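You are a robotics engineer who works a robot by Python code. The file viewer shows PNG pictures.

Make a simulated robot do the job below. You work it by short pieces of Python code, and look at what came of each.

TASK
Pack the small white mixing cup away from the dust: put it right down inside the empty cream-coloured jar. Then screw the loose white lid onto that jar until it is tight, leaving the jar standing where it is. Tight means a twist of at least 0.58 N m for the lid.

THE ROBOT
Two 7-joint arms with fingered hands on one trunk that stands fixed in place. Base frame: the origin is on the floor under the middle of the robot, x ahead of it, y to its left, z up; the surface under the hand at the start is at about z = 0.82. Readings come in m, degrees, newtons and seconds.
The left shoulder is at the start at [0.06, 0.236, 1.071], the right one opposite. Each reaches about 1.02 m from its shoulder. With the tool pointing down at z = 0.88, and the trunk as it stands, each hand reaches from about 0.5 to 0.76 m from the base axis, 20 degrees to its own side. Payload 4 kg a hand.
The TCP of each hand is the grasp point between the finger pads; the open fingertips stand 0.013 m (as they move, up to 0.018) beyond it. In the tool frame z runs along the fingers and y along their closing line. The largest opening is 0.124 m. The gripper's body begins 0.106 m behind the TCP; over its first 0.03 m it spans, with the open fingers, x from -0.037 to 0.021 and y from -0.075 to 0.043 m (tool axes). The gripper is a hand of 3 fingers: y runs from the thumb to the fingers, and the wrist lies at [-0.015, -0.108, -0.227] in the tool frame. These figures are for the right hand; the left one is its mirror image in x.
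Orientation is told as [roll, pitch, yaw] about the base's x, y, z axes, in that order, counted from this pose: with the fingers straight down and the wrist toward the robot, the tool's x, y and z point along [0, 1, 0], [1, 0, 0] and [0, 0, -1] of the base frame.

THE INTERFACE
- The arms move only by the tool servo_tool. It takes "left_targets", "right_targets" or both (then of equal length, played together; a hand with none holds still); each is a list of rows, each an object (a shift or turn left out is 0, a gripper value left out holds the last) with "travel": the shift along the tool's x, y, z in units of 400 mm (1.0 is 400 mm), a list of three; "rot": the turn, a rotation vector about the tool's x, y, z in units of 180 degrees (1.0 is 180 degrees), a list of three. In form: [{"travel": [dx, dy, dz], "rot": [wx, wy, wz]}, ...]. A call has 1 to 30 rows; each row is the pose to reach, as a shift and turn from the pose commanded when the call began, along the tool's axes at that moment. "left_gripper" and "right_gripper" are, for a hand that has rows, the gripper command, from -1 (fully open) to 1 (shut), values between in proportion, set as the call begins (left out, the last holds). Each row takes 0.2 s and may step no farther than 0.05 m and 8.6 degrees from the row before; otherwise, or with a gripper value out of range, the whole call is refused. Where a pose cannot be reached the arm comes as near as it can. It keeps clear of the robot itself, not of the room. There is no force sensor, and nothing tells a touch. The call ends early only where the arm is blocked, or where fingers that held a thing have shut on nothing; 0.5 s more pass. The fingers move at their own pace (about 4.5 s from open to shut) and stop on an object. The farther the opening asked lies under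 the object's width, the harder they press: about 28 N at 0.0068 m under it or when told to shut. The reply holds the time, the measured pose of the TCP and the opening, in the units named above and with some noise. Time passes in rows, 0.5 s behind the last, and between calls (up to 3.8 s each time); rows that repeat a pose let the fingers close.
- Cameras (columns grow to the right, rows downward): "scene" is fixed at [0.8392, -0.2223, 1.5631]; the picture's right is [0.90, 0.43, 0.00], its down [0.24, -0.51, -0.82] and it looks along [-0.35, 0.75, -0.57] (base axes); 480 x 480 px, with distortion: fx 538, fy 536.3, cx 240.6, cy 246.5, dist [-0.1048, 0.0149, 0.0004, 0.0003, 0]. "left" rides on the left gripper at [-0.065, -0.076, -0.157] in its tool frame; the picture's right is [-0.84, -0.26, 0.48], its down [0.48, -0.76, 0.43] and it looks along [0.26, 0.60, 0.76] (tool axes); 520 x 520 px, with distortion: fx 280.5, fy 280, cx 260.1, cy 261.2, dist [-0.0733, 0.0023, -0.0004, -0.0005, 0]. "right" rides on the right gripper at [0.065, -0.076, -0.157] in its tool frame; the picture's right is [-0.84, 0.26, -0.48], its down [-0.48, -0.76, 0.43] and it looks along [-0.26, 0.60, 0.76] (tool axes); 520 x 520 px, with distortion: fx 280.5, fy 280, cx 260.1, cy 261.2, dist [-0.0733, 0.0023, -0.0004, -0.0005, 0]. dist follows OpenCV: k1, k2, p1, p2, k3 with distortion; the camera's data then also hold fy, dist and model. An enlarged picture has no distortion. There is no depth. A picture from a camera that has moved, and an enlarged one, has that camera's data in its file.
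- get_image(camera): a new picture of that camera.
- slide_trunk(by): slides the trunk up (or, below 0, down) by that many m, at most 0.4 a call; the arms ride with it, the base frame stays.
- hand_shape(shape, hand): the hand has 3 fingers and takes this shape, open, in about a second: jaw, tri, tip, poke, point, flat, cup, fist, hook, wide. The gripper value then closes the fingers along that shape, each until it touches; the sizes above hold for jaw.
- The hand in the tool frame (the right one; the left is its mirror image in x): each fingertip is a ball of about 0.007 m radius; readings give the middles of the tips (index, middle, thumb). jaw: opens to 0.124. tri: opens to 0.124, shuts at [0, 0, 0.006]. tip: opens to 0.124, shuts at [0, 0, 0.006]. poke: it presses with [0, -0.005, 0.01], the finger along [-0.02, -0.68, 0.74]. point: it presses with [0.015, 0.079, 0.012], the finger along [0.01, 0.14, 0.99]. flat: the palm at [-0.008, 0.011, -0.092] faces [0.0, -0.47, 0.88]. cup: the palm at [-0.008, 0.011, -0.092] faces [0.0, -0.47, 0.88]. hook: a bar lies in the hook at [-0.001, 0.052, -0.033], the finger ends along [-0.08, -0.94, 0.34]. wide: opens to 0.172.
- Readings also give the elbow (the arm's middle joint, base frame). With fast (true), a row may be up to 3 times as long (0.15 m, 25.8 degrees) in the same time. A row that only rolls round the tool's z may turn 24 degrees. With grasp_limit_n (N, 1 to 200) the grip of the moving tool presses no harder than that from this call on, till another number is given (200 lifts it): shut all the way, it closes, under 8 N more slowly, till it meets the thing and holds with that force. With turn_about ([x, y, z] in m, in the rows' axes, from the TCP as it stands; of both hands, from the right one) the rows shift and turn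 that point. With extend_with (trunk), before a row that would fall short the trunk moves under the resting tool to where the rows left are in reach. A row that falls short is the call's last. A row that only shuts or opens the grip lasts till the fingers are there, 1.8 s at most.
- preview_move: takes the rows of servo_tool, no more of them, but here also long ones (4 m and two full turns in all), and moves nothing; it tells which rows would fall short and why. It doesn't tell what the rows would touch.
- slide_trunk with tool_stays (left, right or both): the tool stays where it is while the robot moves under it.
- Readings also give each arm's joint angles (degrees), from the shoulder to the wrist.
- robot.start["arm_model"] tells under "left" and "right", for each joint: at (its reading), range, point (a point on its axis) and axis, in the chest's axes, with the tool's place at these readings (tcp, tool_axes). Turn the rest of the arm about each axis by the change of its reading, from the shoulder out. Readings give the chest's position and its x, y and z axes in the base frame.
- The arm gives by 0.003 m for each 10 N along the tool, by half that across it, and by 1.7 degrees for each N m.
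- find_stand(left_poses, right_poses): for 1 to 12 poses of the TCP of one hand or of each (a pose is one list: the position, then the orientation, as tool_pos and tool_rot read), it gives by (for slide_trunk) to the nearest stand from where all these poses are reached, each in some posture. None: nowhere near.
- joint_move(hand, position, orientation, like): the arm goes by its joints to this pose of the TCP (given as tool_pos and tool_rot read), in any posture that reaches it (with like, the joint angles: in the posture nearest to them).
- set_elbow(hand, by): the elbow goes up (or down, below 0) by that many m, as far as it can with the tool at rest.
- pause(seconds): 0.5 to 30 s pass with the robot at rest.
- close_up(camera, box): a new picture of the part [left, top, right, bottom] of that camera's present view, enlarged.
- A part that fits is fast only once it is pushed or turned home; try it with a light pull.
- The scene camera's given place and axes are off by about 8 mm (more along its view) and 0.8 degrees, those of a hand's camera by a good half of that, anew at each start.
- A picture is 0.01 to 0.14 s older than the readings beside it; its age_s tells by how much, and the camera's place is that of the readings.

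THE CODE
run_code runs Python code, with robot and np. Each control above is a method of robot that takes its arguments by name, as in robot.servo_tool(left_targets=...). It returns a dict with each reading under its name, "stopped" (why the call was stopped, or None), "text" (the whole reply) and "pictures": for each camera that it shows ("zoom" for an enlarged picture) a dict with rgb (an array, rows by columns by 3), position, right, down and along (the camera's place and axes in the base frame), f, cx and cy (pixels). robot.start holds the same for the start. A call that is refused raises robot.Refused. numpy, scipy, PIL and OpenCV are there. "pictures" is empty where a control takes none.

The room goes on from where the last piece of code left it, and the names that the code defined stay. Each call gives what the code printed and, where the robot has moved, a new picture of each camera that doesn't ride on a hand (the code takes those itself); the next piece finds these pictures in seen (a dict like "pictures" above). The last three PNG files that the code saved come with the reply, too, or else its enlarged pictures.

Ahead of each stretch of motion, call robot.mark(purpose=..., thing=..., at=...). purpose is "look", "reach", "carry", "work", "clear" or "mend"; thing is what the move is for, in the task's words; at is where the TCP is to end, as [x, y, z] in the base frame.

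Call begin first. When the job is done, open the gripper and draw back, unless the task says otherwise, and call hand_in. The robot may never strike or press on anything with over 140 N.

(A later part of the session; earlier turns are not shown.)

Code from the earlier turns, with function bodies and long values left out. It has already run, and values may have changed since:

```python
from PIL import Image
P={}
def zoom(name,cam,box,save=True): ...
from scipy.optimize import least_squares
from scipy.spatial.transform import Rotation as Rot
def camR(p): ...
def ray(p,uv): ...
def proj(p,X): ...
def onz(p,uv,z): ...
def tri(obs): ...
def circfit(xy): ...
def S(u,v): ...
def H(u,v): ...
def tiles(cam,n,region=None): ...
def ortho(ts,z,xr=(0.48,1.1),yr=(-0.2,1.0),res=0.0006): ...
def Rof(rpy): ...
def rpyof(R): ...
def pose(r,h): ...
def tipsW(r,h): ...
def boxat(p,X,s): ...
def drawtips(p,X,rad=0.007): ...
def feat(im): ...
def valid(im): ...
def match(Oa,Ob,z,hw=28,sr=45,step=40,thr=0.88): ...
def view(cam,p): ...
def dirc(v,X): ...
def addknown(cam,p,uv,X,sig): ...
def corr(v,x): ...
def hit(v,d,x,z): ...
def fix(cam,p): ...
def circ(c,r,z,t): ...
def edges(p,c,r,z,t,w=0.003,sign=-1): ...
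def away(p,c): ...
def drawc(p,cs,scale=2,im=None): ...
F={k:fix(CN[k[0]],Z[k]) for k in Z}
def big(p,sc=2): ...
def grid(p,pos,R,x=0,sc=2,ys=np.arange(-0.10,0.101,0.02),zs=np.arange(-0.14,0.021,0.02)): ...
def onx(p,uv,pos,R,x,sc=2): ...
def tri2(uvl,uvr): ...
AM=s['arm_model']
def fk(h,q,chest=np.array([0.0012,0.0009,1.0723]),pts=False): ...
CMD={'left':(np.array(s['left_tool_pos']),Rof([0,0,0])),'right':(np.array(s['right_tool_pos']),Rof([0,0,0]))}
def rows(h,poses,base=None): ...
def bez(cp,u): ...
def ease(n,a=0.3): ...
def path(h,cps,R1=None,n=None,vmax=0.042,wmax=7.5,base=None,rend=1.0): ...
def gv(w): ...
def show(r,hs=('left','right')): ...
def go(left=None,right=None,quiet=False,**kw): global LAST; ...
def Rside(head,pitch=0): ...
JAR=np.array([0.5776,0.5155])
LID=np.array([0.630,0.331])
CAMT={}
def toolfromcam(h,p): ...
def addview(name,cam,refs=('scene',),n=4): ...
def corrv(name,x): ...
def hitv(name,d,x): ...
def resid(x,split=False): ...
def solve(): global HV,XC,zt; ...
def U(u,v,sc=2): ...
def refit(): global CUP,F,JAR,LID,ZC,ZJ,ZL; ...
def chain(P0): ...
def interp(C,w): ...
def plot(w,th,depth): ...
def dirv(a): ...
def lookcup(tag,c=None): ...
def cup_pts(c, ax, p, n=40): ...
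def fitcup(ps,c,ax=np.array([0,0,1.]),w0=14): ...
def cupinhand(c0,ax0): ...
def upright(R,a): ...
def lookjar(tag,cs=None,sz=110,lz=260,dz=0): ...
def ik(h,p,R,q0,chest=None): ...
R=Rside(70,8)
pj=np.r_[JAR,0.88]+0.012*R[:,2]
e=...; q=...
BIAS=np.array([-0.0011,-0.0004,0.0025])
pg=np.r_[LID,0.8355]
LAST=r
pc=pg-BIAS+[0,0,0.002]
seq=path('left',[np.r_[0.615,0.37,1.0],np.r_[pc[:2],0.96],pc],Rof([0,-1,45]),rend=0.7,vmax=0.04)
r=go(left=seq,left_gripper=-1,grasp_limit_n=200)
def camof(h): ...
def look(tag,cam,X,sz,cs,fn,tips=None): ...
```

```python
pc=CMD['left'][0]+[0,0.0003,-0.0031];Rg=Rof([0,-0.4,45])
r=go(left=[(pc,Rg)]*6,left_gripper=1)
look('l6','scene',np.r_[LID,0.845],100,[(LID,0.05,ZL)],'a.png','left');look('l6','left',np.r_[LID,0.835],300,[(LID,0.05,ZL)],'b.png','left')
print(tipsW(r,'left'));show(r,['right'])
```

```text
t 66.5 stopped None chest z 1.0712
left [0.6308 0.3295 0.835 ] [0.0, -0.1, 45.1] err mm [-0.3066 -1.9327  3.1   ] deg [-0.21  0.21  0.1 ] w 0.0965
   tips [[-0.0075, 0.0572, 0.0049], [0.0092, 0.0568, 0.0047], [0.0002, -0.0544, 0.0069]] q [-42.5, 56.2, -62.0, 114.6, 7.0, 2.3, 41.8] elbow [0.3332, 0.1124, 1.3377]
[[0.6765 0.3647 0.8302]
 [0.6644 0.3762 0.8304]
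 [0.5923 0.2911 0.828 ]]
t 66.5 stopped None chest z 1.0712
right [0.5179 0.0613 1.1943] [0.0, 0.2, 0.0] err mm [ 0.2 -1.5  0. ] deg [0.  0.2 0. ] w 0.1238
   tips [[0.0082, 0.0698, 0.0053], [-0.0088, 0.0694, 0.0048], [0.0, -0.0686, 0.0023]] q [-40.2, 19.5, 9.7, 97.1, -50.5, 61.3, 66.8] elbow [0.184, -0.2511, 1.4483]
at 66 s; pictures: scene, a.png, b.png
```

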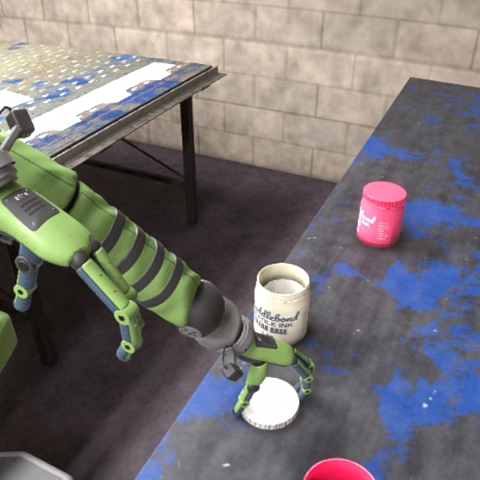

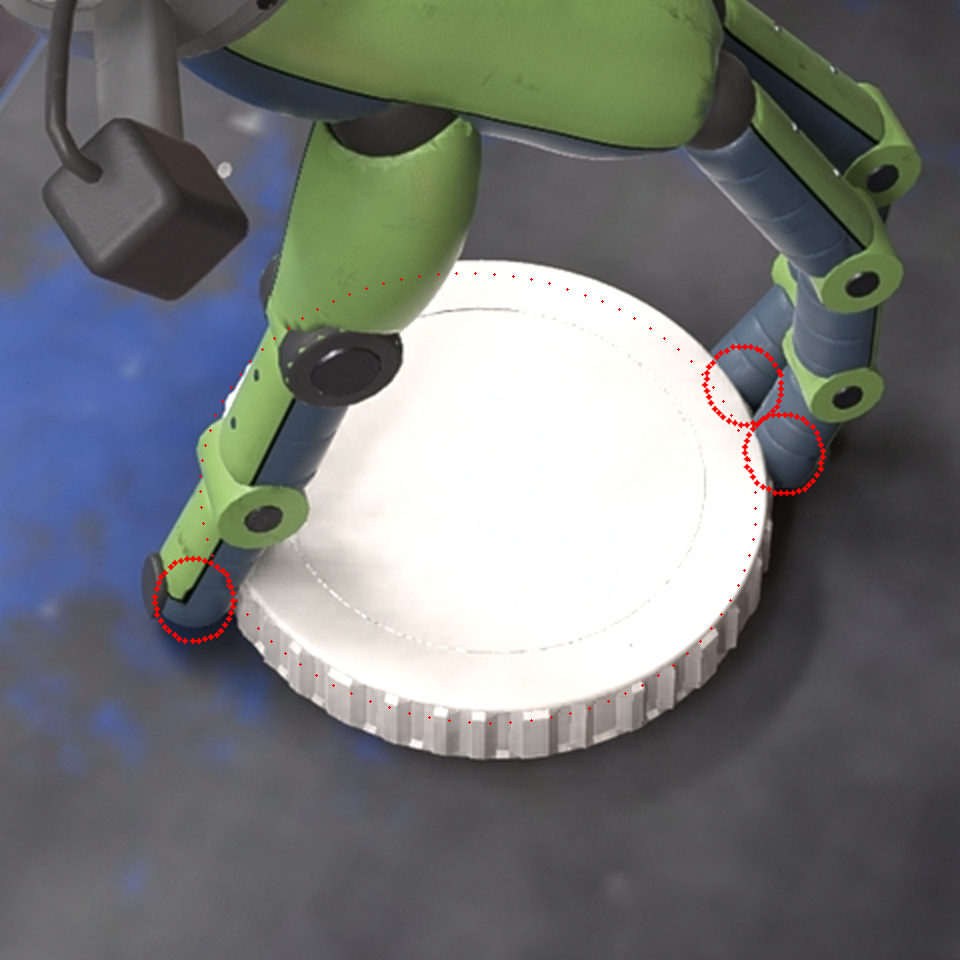

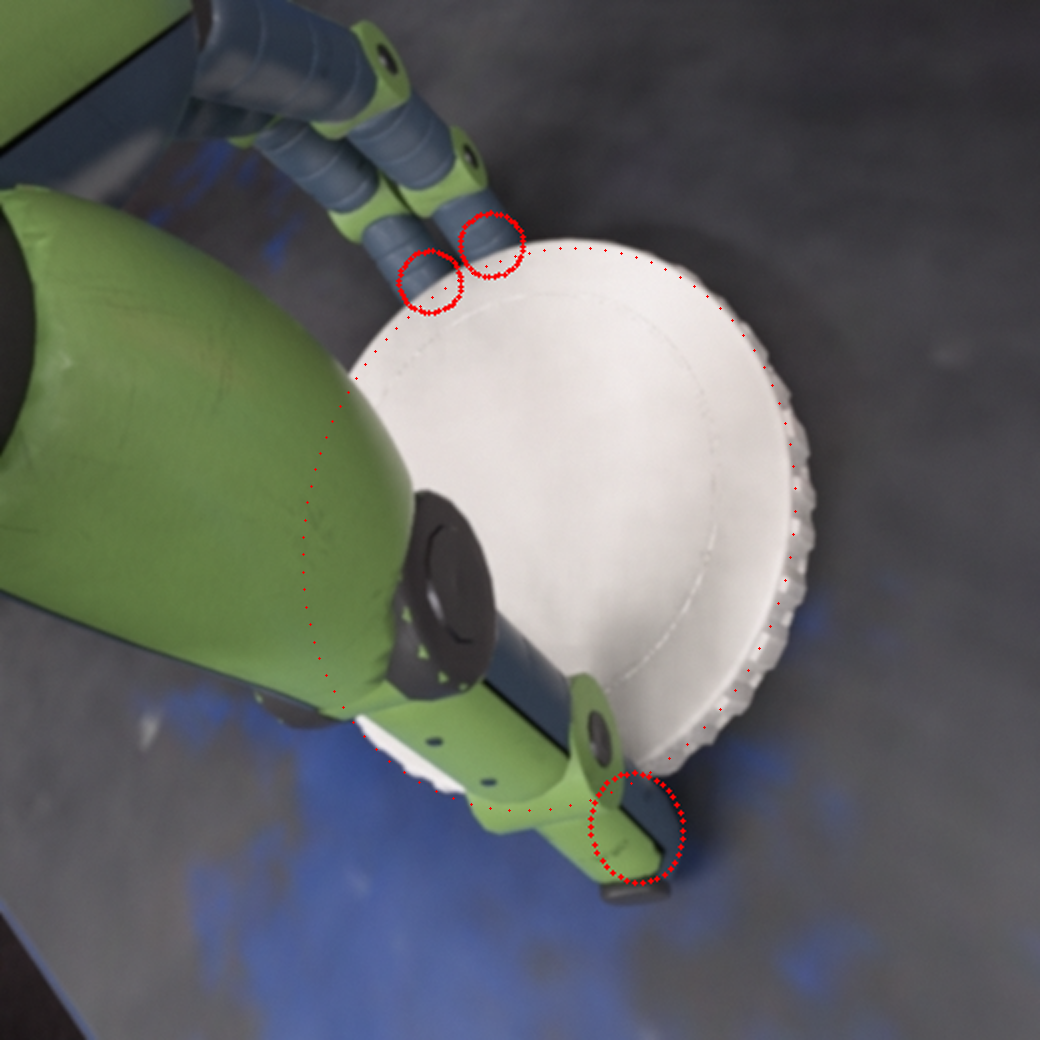

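```python
def segd(a,b,c,d):
    t=np.linspace(0,1,15)[:,None];A=a+(b-a)*t;B=c+(d-c)*t
    return np.linalg.norm(A[:,None]-B[None],axis=2).min()
def caps(h,q):
    p,R,J=fk(h,q,np.array(LAST['chest position']),True);m=np.array([1 if h=='right' else -1,1,1]);T=lambda v:p+R@(np.array(v)*m)
    return [('up',J[1],J[3],.065),('elb',J[3],J[4],.065),('fore',J[4],J[5],.055),('wr',J[5],T([-.015,-.06,-.165]),.042),('cam',T([.065,-.076,-.157]),T([.065,-.09,-.18]),.025),('palm',T([0,-.05,-.15]),T([0,.04,-.1]),.025),('fing',T([0,.08,-.05]),T([0,.07,.005]),.018),('th',T([0,-.03,-.1]),T([0,-.069,0]),.014)]
def clear(ql,qr): return min((round(float(segd(a[1],a[2],b[1],b[2])-a[3]-b[3]),3),a[0],b[0]) for a in caps('left',ql) for b in caps('right',qr))
print(clear(LAST['left_joint angles'],LAST['right_joint angles']))
for head,pit in [(70,10),(80,10),(90,10),(80,25),(90,25),(100,20)]:
    R=Rside(head,pit);pj=np.r_[JAR,0.88]+0.012*R[:,2]-0.005*R[:,1];pp=pj-0.085*dirv(head)
    q=np.array(LAST['right_joint angles'])
    sq=path('right',[(0.55,0.08,0.95),pp-0.16*dirv(head),pp],R,n=26,rend=0.8)+[(pj,R)]
    for p_,R_ in sq: q,e=ik('right',p_,R_,q)
    print(head,pit,q.round(0),round(e,1),fk('right',q,pts=True)[2][[3,5]].round(2).tolist(),robot.preview_move(right_targets=rows('right',sq))['text'].split('\n')[0])
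```

```text
(-0.009, 'elb', 'cam')
70 10 [ -29.  104.   61.   59. -164.   57.  172.] 59.2 [[0.38, 0.0, 1.04], [0.41, 0.37, 0.96]] right hand would fall short: row 6, 7, 8, 9, 10, 11, 12, 13, 14, 15, 16, 17, 18, 19, 20, 21, 22, 23, 24, 25, 26, 27 (row 6: the arm would meet the other arm; short by 0.009 m and 2.0 degrees; another posture of the arm reaches the last pose; with extend_with the robot looks for a place from which the rows are in reach)
80 10 [ -25.  102.   59.   62. -164.   45.  172.] 56.6 [[0.4, -0.02, 1.04], [0.44, 0.34, 0.96]] every row is in reach
90 10 [ -14.  118.   87.   60. -164.   26.  133.] 49.0 [[0.39, -0.06, 0.94], [0.5, 0.3, 0.94]] every row is in reach
80 25 [ -26.  100.   54.   64. -160.   48.  168.] 0.0 [[0.4, -0.02, 1.06], [0.43, 0.34, 0.96]] right hand would fall short: row 6, 7, 8, 9, 10, 11, 12, 13, 14, 15, 16, 17, 18, 19, 20, 21, 22, 23, 24, 25, 26, 27 (row 6: the arm would meet the other arm; short by 0.008 m and 1.0 degrees; another posture of the arm reaches the last pose; with extend_with the robot looks for a place from which the rows are in reach)
90 25 [ -20.  103.   61.   64. -162.   37.  156.] 0.0 [[0.41, -0.05, 1.03], [0.46, 0.32, 0.96]] every row is in reach
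100 20 [-52.  87. -11.  61. -23. -28.  94.] 0.0 [[0.31, 0.06, 1.16], [0.5, 0.29, 0.94]] right hand would fall short: row 22, 23, 24, 25, 26, 27 (row 22: the arm would meet the other arm; short by 0.018 m and 0.0 degrees; another posture of the arm reaches the last pose; with extend_with the robot looks for a place from which the rows are in reach)
at 66 s; pictures: scene
```

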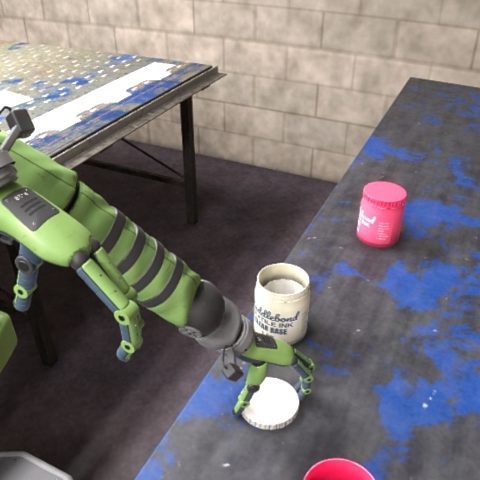

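```python
HEAD=82;RS=Rside(HEAD,10)
pj=np.r_[JAR,0.878]+0.012*RS[:,2]-0.005*RS[:,1];pj[2]=0.878
qg,e=ik('right',pj,RS,np.array([-25,100,55,62,15,-45,0.]));print('grasp',qg.round(0),e,fk('right',qg,pts=True)[2][[3,5]])
q0=np.array(LAST['right_joint angles']);ql=LAST['left_joint angles']
for ps,hd,pt in [((0.55,0.10,0.96),60,20),((0.56,0.06,0.97),50,25),((0.54,0.12,0.94),75,15)]:
    Rst=Rside(hd,pt);qs,e=ik('right',np.array(ps),Rst,np.array([-15,75,45,100,5,-20,0.]));print(ps,hd,qs.round(0),round(e,2),fk('right',qs,pts=True)[2][[3,5]].round(2).tolist())
    for u in np.linspace(0,1,9):
        q=q0+(qs-q0)*u;p_,R_=fk('right',q);print('   ',p_.round(3),rpyof(R_).round(0),clear(ql,q))
```

```text
grasp [-22. 105.  55.  65.  -5. -46.  11.] 0.010241138332270062 [[ 0.4002 -0.0334  1.0167]
 [ 0.4356  0.3208  0.9035]]
(0.55, 0.1, 0.96) 60 [ 10.  57.  44. 137.  15. -79.  22.] 0.02 [[0.41, -0.33, 1.24], [0.35, -0.03, 1.02]]
    [0.515 0.061 1.196] [-0.  0. -0.] (-0.009, 'elb', 'cam')
    [0.499 0.126 1.121] [11.  6. 12.] (-0.057, 'elb', 'cam')
    [0.477 0.18  1.069] [24.  8. 21.] (-0.082, 'elb', 'cam')
    [0.461 0.22  1.039] [39.  6. 24.] (-0.051, 'elb', 'cam')
    [0.461 0.243 1.026] [52.  3. 21.] (-0.045, 'fore', 'fing')
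    [0.478 0.243 1.018] [62.  0. 13.] (-0.031, 'wr', 'fing')
    [0.505 0.218 1.007] [70. -0.  0.] (-0.008, 'cam', 'fing')
    [0.533 0.169 0.988] [ 72.  -0. -14.] (0.028, 'cam', 'fing')
    [0.549 0.101 0.961] [ 70.   0. -30.] (0.104, 'fore', 'th')
(0.56, 0.06, 0.97) 50 [  4.  49.  40. 139.  30. -81.  26.] 0.02 [[0.38, -0.31, 1.3], [0.34, -0.03, 1.05]]
    [0.515 0.061 1.196] [-0.  0. -0.] (-0.009, 'elb', 'cam')
    [0.492 0.13  1.131] [12.  6. 11.] (-0.052, 'elb', 'cam')
    [0.468 0.187 1.09 ] [28.  8. 19.] (-0.084, 'elb', 'cam')
    [0.457 0.228 1.072] [43.  6. 20.] (-0.071, 'elb', 'cam')
    [0.465 0.246 1.064] [55.  4. 16.] (-0.066, 'fore', 'fing')
    [0.491 0.239 1.055] [65.  3.  6.] (-0.046, 'fore', 'fing')
    [0.524 0.203 1.036] [70.  3. -8.] (-0.012, 'cam', 'fing')
    [0.551 0.142 1.006] [ 70.   2. -24.] (0.05, 'fore', 'th')
    [0.559 0.061 0.971] [ 65.   0. -40.] (0.118, 'fore', 'th')
(0.54, 0.12, 0.94) 75 [ 23.  66.  47. 135.  -6. -64.  15.] 0.02 [[0.42, -0.4, 1.16], [0.38, -0.07, 0.99]]
    [0.515 0.061 1.196] [-0.  0. -0.] (-0.009, 'elb', 'cam')
    [0.512 0.109 1.108] [ 7.  6. 12.] (-0.057, 'elb', 'cam')
    [0.496 0.148 1.037] [18. 10. 21.] (-0.055, 'elb', 'cam')
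    [0.478 0.18  0.988] [31.  9. 27.] (-0.014, 'fore', 'cam')
    [0.468 0.202 0.962] [44.  5. 28.] (0.018, 'cam', 'fing')
    [0.471 0.21  0.951] [55.  2. 23.] (0.022, 'cam', 'fing')
    [0.487 0.201 0.95 ] [65. -1. 13.] (0.029, 'cam', 'fing')
    [0.513 0.171 0.948] [72. -2. -0.] (0.037, 'cam', 'fing')
    [0.539 0.121 0.941] [ 75.   0. -15.] (0.092, 'cam', 'fing')
at 66 s; pictures: none, as the robot has not moved
```

```python
def ikfast(h,p,R,q,it=6):
    q=np.array(q,float);ch=np.array(LAST['chest position']);lo,hi=np.array(AM[h]['range']).T
    for _ in range(it):
        P_,R_=fk(h,q,ch);e=np.r_[(p-P_),0.3*Rot.from_matrix(R@R_.T).as_rotvec()]
        if np.linalg.norm(e)<2e-4: break
        J=np.zeros((6,7))
        for i in range(7):
            d=q.copy();d[i]+=0.05;Pi,Ri=fk(h,d,ch);J[:,i]=np.r_[Pi-P_,0.3*Rot.from_matrix(Ri@R_.T).as_rotvec()]/np.radians(0.05)
        q=np.clip(q+np.degrees(J.T@np.linalg.solve(J@J.T+1e-4*np.eye(6),e)),lo,hi)
    return q,np.linalg.norm(e)
N=30
def leftplan(y1=172):
    p0=CMD['left'][0];pe=np.r_[JAR,ZJ+0.022]-BIAS
    ps=[p for p,_ in path('left',[np.r_[p0[:2],0.98],np.r_[pe[:2],1.04],pe],n=N)]
    ee=np.interp((np.arange(1,N+1)/N)**0.8,np.arange(N+1)/N,np.arange(N+1));ps=np.vstack([p0,ps]);ps=np.array([np.interp(ee,np.arange(N+1),ps[:,k]) for k in range(3)]).T
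    ya=np.r_[np.zeros(7),ease(N-7,0.25)]
    return [(p,Rof([0,-0.4,45+(y1-45)*a])) for p,a in zip(ps,ya)]
LP=leftplan();q=LAST['left_joint angles'];QL=[]
for p_,R_ in LP: q,e=ikfast('left',p_,R_,q);QL.append(q)
print(q.round(0),[ (round(float(np.linalg.norm(p[:2]-JAR)),3),round(float(p[2]),3)) for p,_ in LP[::2]])
def rightplan(c1,bump,head=82,pit=10,rend=0.9):
    R=Rside(head,pit);pj=np.r_[JAR,0.878]+0.012*R[:,2]-0.005*R[:,1];pj[2]=0.878;pp=pj-0.075*dirv(head+4)
    sq=path('right',[c1,pp-0.2*dirv(head),pp],R,n=N,rend=rend)
    return [(p,Rot.from_rotvec(np.radians(bump)*np.sin(np.pi*e)).as_matrix()@R_) for (p,R_),e in zip(sq,ease(N))],pj,R
for c1,bump,head in [((0.58,0.0,1.0),(0,0,0),82),((0.58,0.0,1.0),(0,0,25),82),((0.58,0.0,1.0),(0,0,40),82),((0.58,0.0,1.0),(0,0,20),95),((0.58,0.0,1.0),(0,0,0),100),((0.58,0.0,1.0),(0,15,20),90),((0.58,0.0,1.0),(0,-15,10),90)]:
    RP,pj,R=rightplan(c1,np.array(bump),head);q=q0;cl=[];tr=[]
    for (p_,R_),ql in zip(RP+[(pj,R)],QL+[QL[-1]]): q,e=ikfast('right',p_,R_,q);cl.append(clear(ql,q));tr.append(q[4:].round(0).tolist())
    print(bump,head,q.round(0),round(e,4),min(cl[4:]),fk('right',q,pts=True)[2][3].round(2),tr[::4])
```

```text
[-17.  72. -93.  67.  29. 102. 117.] [(0.192, 0.834), (0.191, 0.85), (0.186, 0.876), (0.176, 0.903), (0.161, 0.928), (0.143, 0.949), (0.122, 0.966), (0.101, 0.98), (0.078, 0.99), (0.055, 0.997), (0.031, 0.998), (0.012, 0.992), (0.003, 0.98), (0.001, 0.972), (0.001, 0.969)]
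(0, 0, 0) 82 [ -18.  110.   64.   68. -164.   46.  172.] 0.1225 (-0.011, 'elb', 'cam') [ 0.4  -0.05  0.98] [[-51.0, 61.0, 67.0], [-52.0, 50.0, 72.0], [-66.0, 25.0, 94.0], [-136.0, 21.0, 172.0], [-153.0, 47.0, 172.0], [-164.0, 56.0, 172.0], [-164.0, 54.0, 172.0], [-164.0, 52.0, 172.0]]
(0, 0, 25) 82 [-38.  92.  23.  65.   7. -45.  41.] 0.0 (-0.008, 'elb', 'cam') [0.36 0.02 1.11] [[-51.0, 61.0, 67.0], [-50.0, 47.0, 65.0], [-44.0, 18.0, 57.0], [-41.0, -1.0, 50.0], [-37.0, -18.0, 52.0], [-24.0, -37.0, 52.0], [-8.0, -52.0, 49.0], [1.0, -54.0, 45.0]]
(0, 0, 40) 82 [-22. 105.  55.  65.  -5. -46.  11.] 0.0 (-0.006, 'elb', 'cam') [ 0.4  -0.03  1.02] [[-51.0, 61.0, 67.0], [-48.0, 46.0, 61.0], [-29.0, 19.0, 31.0], [-21.0, 13.0, 12.0], [-19.0, 6.0, 9.0], [-16.0, -15.0, 12.0], [-13.0, -43.0, 13.0], [-8.0, -52.0, 11.0]]
(0, 0, 20) 95 [-24.  97.  41.  62. -16. -31.  34.] 0.0 (-0.007, 'elb', 'cam') [ 0.41 -0.04  1.06] [[-51.0, 61.0, 67.0], [-49.0, 48.0, 65.0], [-40.0, 21.0, 52.0], [-33.0, 6.0, 39.0], [-34.0, -2.0, 36.0], [-33.0, -15.0, 38.0], [-29.0, -30.0, 37.0], [-20.0, -34.0, 35.0]]
(0, 0, 0) 100 [-49.  90.  -9.  60. -22. -38.  95.] 0.0002 (-0.008, 'elb', 'cam') [0.32 0.06 1.14] [[-51.0, 61.0, 67.0], [-50.0, 50.0, 69.0], [-53.0, 24.0, 78.0], [-61.0, -10.0, 97.0], [-43.0, -33.0, 94.0], [-34.0, -46.0, 95.0], [-29.0, -50.0, 96.0], [-26.0, -46.0, 96.0]]
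(0, 15, 20) 90 [-24.  99.  44.  64.  -9. -37.  26.] 0.0002 (-0.001, 'elb', 'cam') [ 0.4  -0.03  1.05] [[-50.0, 61.0, 67.0], [-45.0, 50.0, 62.0], [-28.0, 31.0, 44.0], [-17.0, 20.0, 32.0], [-13.0, 6.0, 30.0], [-13.0, -16.0, 30.0], [-17.0, -36.0, 29.0], [-13.0, -41.0, 27.0]]
(0, -15, 10) 90 [ -12.  118.   87.   65. -164.   31.  152.] 0.1181 (-0.015, 'elb', 'cam') [ 0.4  -0.07  0.93] [[-51.0, 61.0, 67.0], [-54.0, 47.0, 72.0], [-92.0, 16.0, 111.0], [-162.0, 27.0, 172.0], [-164.0, 37.0, 153.0], [-164.0, 36.0, 124.0], [-164.0, 32.0, 129.0], [-164.0, 35.0, 142.0]]
at 66 s; pictures: none, as the robot has not moved
```

```python
def retime(p0,cps,es):
    uu=np.linspace(0,1,300);C=np.array([bez([p0]+list(cps),u) for u in uu]);L=np.r_[0,np.cumsum(np.linalg.norm(np.diff(C,axis=0),axis=1))]
    return np.array([np.interp(np.array(es)*L[-1],L,C[:,k]) for k in range(3)]).T
Y1=172
p0=CMD['left'][0];pe=np.r_[JAR,ZJ+0.024]-BIAS
ps=retime(p0,[np.r_[p0[:2],1.02],np.r_[pe[:2],1.04],pe],np.r_[np.zeros(2),ease(25,0.15),np.ones(3)])
ya=np.r_[np.zeros(8),ease(N-8,0.22)]
LP=[(p,Rof([0,-0.4,45+(Y1-45)*a])) for p,a in zip(ps,ya)]
HEAD=88;RS=Rside(HEAD,10);pj=np.r_[JAR,0.878]+0.012*RS[:,2]-0.005*RS[:,1];pj[2]=0.878;pp=pj-0.075*dirv(HEAD+4)
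es=ease(N,0.2)
ps=retime(CMD['right'][0],[(0.62,-0.03,1.03),pp-0.25*dirv(HEAD),pp],es)
rv=Rot.from_matrix(RS@CMD['right'][1].T).as_rotvec()
RP=[(p,Rot.from_rotvec(np.radians([0,12,25])*np.sin(np.pi*e)).as_matrix()@Rot.from_rotvec(rv*e).as_matrix()@CMD['right'][1]) for p,e in zip(ps,np.r_[ease(N-3,0.2),np.ones(3)])]
ql=LAST['left_joint angles'];qr=q0
for i,((a,A),(b,B)) in enumerate(zip(LP,RP)):
    ql,_=ikfast('left',a,A,ql);qr,_=ikfast('right',b,B,qr)
    low=min(min(c[1][2],c[2][2])-c[3] for c in caps('right',qr))
    print(i,clear(ql,qr),'lid',round(np.linalg.norm(a[:2]-JAR),3),round(a[2],3),'R',b.round(2),'low',round(low,3),qr.round(0))
def steps(h,sq):
    S_=[CMD[h]]+sq;return max(np.linalg.norm(a[0]-b[0]) for a,b in zip(S_,S_[1:])),max(np.degrees(Rot.from_matrix(a[1].T@b[1]).magnitude()) for a,b in zip(S_,S_[1:]))
print(steps('left',LP),steps('right',RP))
print(robot.preview_move(left_targets=rows('left',LP),right_targets=rows('right',RP))['text'])
```

```text
0 (-0.008, 'elb', 'cam') lid 0.192 0.832 R [0.52 0.06 1.19] low 1.006 [-40.  20.  10.  97. -50.  61.  67.]
1 (-0.006, 'elb', 'cam') lid 0.192 0.832 R [0.52 0.06 1.19] low 1.006 [-39.  19.  10.  98. -49.  59.  66.]
2 (-0.003, 'elb', 'cam') lid 0.192 0.833 R [0.53 0.06 1.18] low 1.006 [-36.  19.  10.  99. -47.  55.  63.]
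3 (0.006, 'elb', 'cam') lid 0.192 0.84 R [0.53 0.05 1.16] low 1.006 [-33.  18.  10. 101. -44.  50.  59.]
4 (0.021, 'elb', 'cam') lid 0.192 0.852 R [0.54 0.04 1.15] low 1.006 [-28.  19.  11. 102. -39.  44.  52.]
5 (0.04, 'elb', 'cam') lid 0.19 0.866 R [0.55 0.04 1.12] low 1.006 [-23.  20.  13. 103. -34.  39.  45.]
6 (0.064, 'elb', 'cam') lid 0.188 0.881 R [0.56 0.04 1.1 ] low 1.006 [-18.  22.  15. 103. -28.  35.  38.]
7 (0.089, 'elb', 'cam') lid 0.184 0.895 R [0.57 0.05 1.08] low 1.006 [-13.  25.  18. 103. -23.  32.  32.]
8 (0.112, 'fore', 'cam') lid 0.179 0.909 R [0.57 0.06 1.06] low 1.006 [ -9.  29.  21. 102. -19.  29.  27.]
9 (0.121, 'cam', 'fing') lid 0.174 0.923 R [0.58 0.07 1.03] low 1.0 [ -5.  33.  24. 102. -16.  27.  24.]
10 (0.124, 'fore', 'cam') lid 0.167 0.936 R [0.58 0.09 1.01] low 0.98 [ -2.  37.  27. 101. -14.  25.  21.]
11 (0.123, 'fore', 'cam') lid 0.158 0.948 R [0.58 0.1  1.  ] low 0.962 [ -0.  40.  29. 100. -12.  23.  20.]
12 (0.121, 'fore', 'cam') lid 0.149 0.96 R [0.58 0.12 0.98] low 0.946 [  1.  44.  31. 100. -11.  21.  19.]
13 (0.122, 'fore', 'cam') lid 0.139 0.97 R [0.58 0.14 0.97] low 0.931 [  2.  48.  32.  99. -10.  18.  18.]
14 (0.114, 'th', 'fing') lid 0.127 0.98 R [0.58 0.16 0.95] low 0.918 [ 3. 51. 34. 99. -9. 14. 18.]
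15 (0.112, 'th', 'fing') lid 0.115 0.988 R [0.58 0.18 0.94] low 0.907 [ 3. 55. 35. 99. -8. 10. 18.]
16 (0.112, 'th', 'fing') lid 0.102 0.995 R [0.58 0.21 0.93] low 0.897 [ 3. 58. 36. 99. -7.  5. 19.]
17 (0.115, 'th', 'fing') lid 0.088 1.001 R [0.58 0.23 0.92] low 0.888 [  3.  61.  37. 100.  -7.  -1.  19.]
18 (0.118, 'th', 'fing') lid 0.074 1.005 R [0.58 0.25 0.91] low 0.881 [  2.  65.  38. 100.  -6.  -8.  19.]
19 (0.121, 'th', 'fing') lid 0.059 1.007 R [0.58 0.27 0.9 ] low 0.875 [  2.  69.  39. 100.  -7. -14.  20.]
20 (0.123, 'th', 'fing') lid 0.045 1.007 R [0.58 0.3  0.9 ] low 0.871 [  1.  73.  40. 100.  -7. -22.  20.]
21 (0.123, 'th', 'fing') lid 0.03 1.004 R [0.58 0.32 0.89] low 0.867 [  0.  77.  41.  99.  -8. -29.  20.]
22 (0.12, 'th', 'fing') lid 0.016 0.999 R [0.58 0.35 0.89] low 0.864 [ -1.  82.  42.  97.  -9. -36.  21.]
23 (0.111, 'th', 'fing') lid 0.006 0.989 R [0.57 0.37 0.88] low 0.863 [ -3.  86.  43.  94. -11. -41.  21.]
24 (0.098, 'th', 'fing') lid 0.001 0.978 R [0.57 0.4  0.88] low 0.856 [ -6.  89.  44.  91. -12. -44.  21.]
25 (0.086, 'th', 'fing') lid 0.001 0.972 R [0.58 0.42 0.88] low 0.85 [ -8.  92.  45.  87. -12. -45.  22.]
26 (0.079, 'th', 'fing') lid 0.001 0.97 R [0.58 0.43 0.88] low 0.848 [-10.  93.  45.  84. -11. -45.  22.]
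27 (0.076, 'th', 'fing') lid 0.001 0.97 R [0.58 0.45 0.88] low 0.847 [-12.  94.  45.  82. -11. -44.  22.]
28 (0.074, 'th', 'fing') lid 0.001 0.97 R [0.58 0.45 0.88] low 0.847 [-13.  95.  45.  81. -11. -44.  22.]
29 (0.074, 'th', 'fing') lid 0.001 0.97 R [0.58 0.45 0.88] low 0.847 [-13.  95.  45.  81. -11. -44.  22.]
(np.float64(0.014803383106804473), np.float64(7.172659058935514)) (np.float64(0.024680881480930776), np.float64(5.114907709023807))
every row is in reach
left fingertips at the last pose, as now bent (base frame): [[0.522, 0.532, 0.967], [0.52, 0.515, 0.967], [0.631, 0.508, 0.965]]
right fingertips at the last pose, as now bent (base frame): [[0.644, 0.455, 0.885], [0.644, 0.453, 0.868], [0.506, 0.456, 0.878]]
at 66 s; pictures: scene
```

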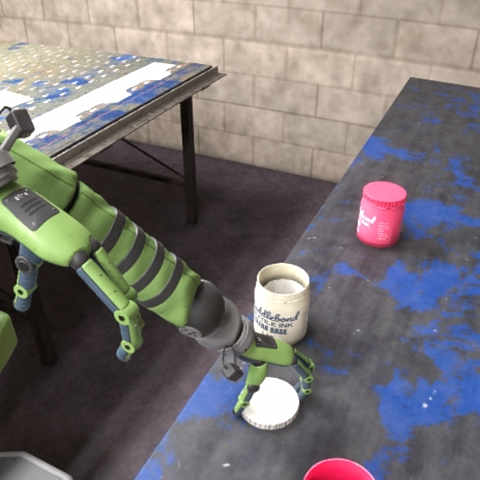

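```python
robot.mark(purpose='carry',thing='loose white lid',at=[float(a) for a in LP[-1][0]])
r=go(left=LP,right=RP)
LC=np.r_[JAR,ZJ+0.023]
look('j7','scene',np.r_[JAR,0.93],110,[(JAR,0.0478,ZJ)],'a.png','right')
look('j7','left',LC,300,[(JAR,0.0478,ZJ)],'b.png','left')
look('j7','right',np.r_[JAR,0.91],300,[(JAR,0.0478,ZJ),(JAR,0.052,0.878)],'c.png','right')
```

```text
t 73.9 stopped None chest z 1.0705
left [0.5777 0.5157 0.9725] [0.0, -0.4, 171.7] err mm [-1.2865 -1.0976  2.3139] deg [-0.  -0.  -0.3] w 0.0959
   tips [[-0.0079, 0.0557, 0.0054], [0.0091, 0.0552, 0.0052], [0.0001, -0.0537, 0.0075]] q [-17.8, 70.1, -92.2, 68.3, 27.3, 101.4, 117.8] elbow [0.4294, 0.2087, 1.2245]
right [0.5746 0.4508 0.8787] [79.8, 0.0, -1.8] err mm [-1.3194 -2.6283  0.7   ] deg [-0.2   0.01  0.2 ] w 0.1239
   tips [[0.0082, 0.0698, 0.0053], [-0.0088, 0.0694, 0.0048], [0.0, -0.0686, 0.0023]] q [-12.5, 93.8, 45.1, 81.9, -10.5, -44.4, 21.7] elbow [0.4417, -0.1117, 1.059]
at 74 s; pictures: scene, a.png, b.png, c.png
```

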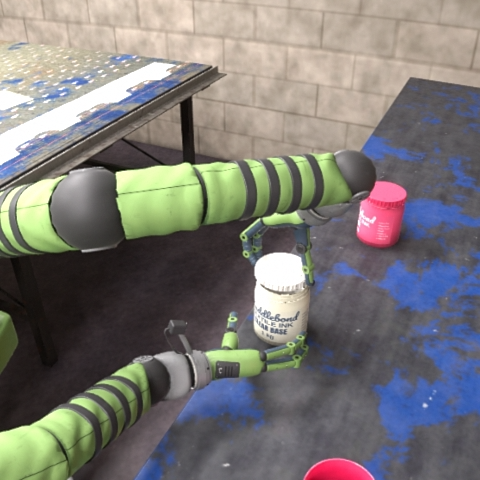

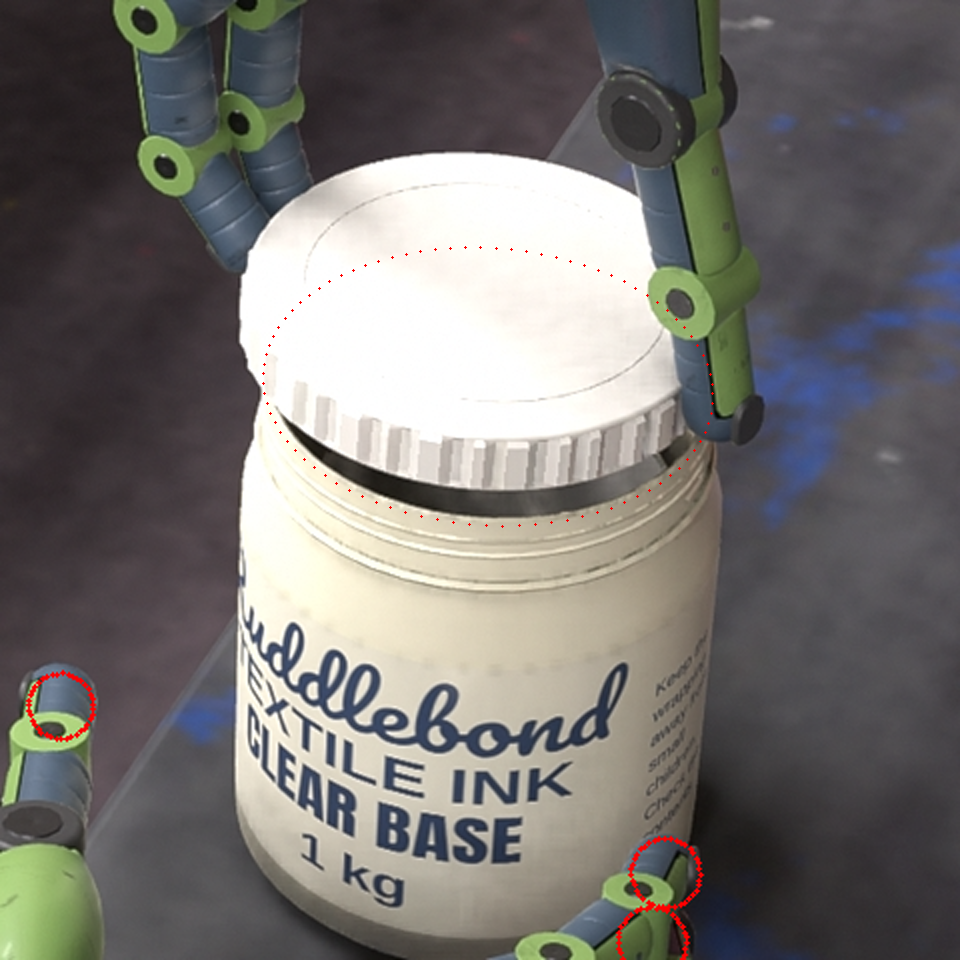

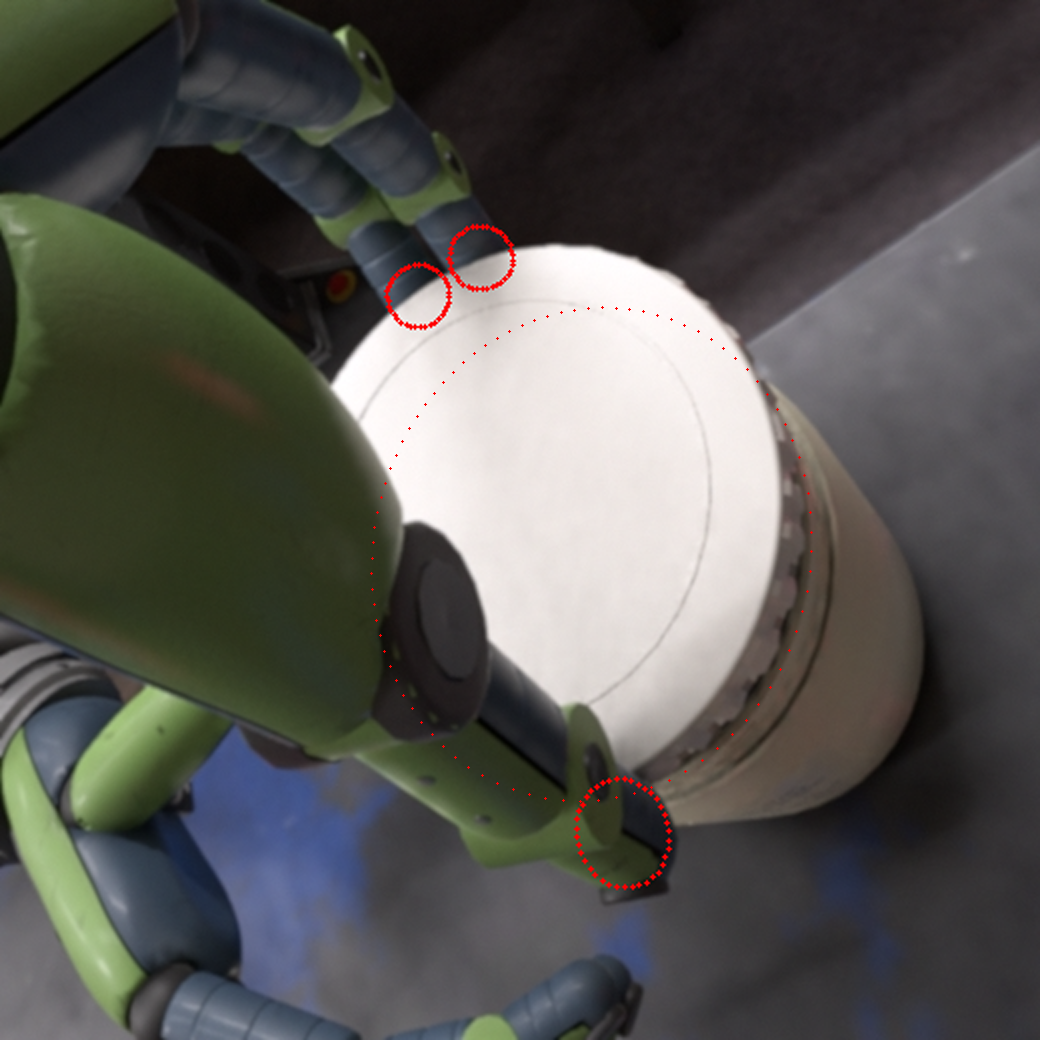

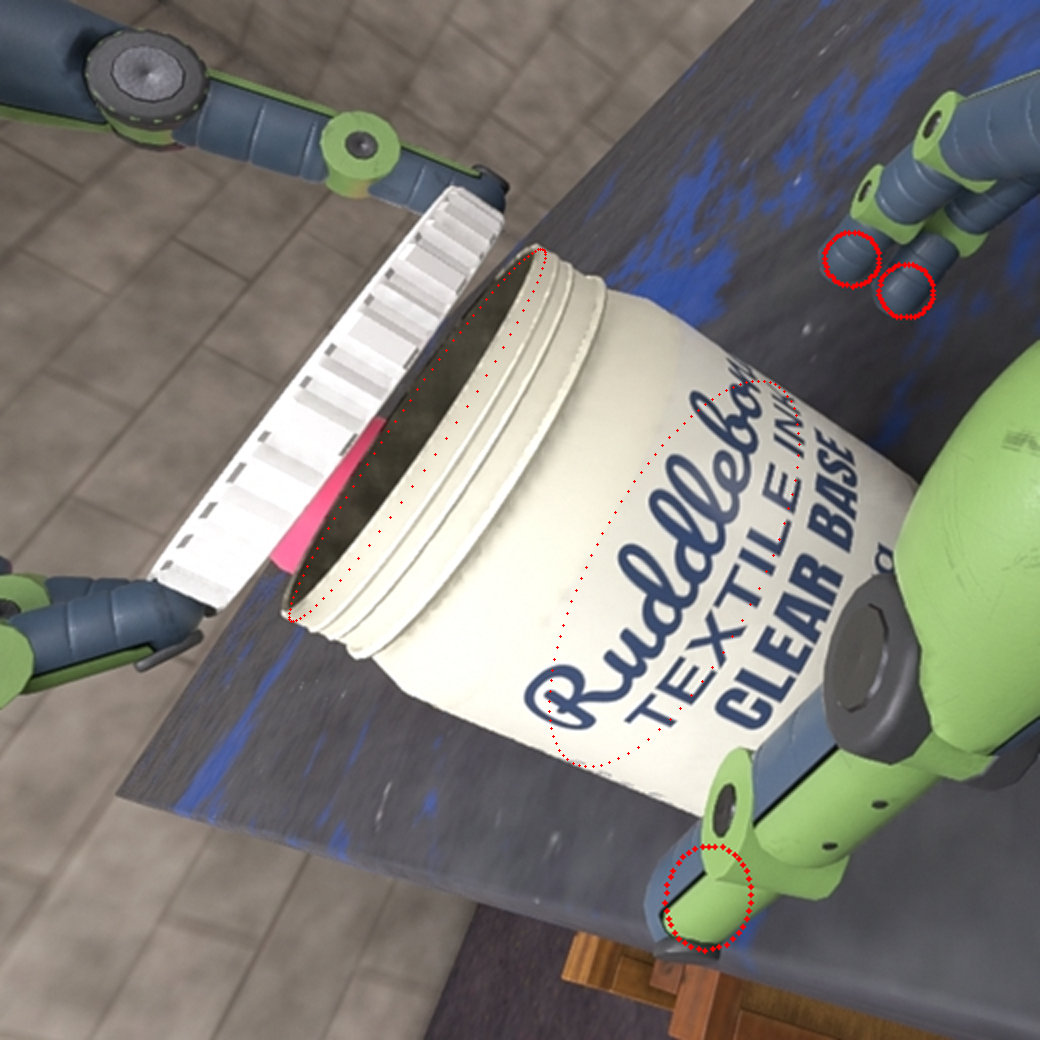

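```python
pj2=pj+[0.0008,0.0005,0]
robot.mark(purpose='reach',thing='cream-coloured jar',at=[float(a) for a in pj2])
r=go(right=path('right',[pj2],n=6))
r=go(right=[CMD['right']]*4,right_gripper=1);show(r,['left'])
look('j8','scene',np.r_[JAR,0.93],110,[(JAR,0.0478,ZJ)],'a.png','right')
look('j8','left',LC,300,[(JAR,0.0478,ZJ)],'b.png','left')
look('j8','right',np.r_[JAR,0.925],400,[(JAR,0.0478,ZJ),(JAR,0.052,0.878)],'c.png','right')
```

```text
t 75.4 stopped None chest z 1.0705
right [0.5723 0.5263 0.8782] [79.9, 0.0, -1.7] err mm [-1.802  -2.5826  0.2   ] deg [-0.1  0.   0.3] w 0.1239
   tips [[0.0082, 0.0698, 0.0053], [-0.0088, 0.0694, 0.0048], [0.0, -0.0686, 0.0023]] q [-22.8, 99.3, 46.3, 65.5, -7.3, -39.2, 21.6] elbow [0.4058, -0.0403, 1.047]
t 77.6 stopped None chest z 1.0705
right [0.5723 0.5262 0.8782] [79.9, 0.0, -1.8] err mm [-1.802  -2.6826  0.2   ] deg [-0.1  0.   0.2] w 0.0978
   tips [[0.0075, 0.0552, 0.0057], [-0.0082, 0.0557, 0.005], [-0.0001, -0.051, 0.0046]] q [-22.8, 99.3, 46.3, 65.6, -7.2, -39.3, 21.5] elbow [0.4071, -0.0408, 1.0453]
t 77.6 stopped None chest z 1.0705
left [0.5777 0.5154 0.9721] [0.0, -0.4, 171.7] err mm [-1.2865 -1.3976  1.9139] deg [-0.  -0.  -0.3] w 0.0963
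   tips [[-0.0079, 0.0557, 0.0054], [0.009, 0.0557, 0.0059], [0.0011, -0.0541, 0.0076]] q [-17.8, 70.2, -92.2, 68.2, 27.3, 101.5, 117.9] elbow [0.4294, 0.2087, 1.2245]
at 78 s; pictures: scene, a.png, b.png, c.png
```

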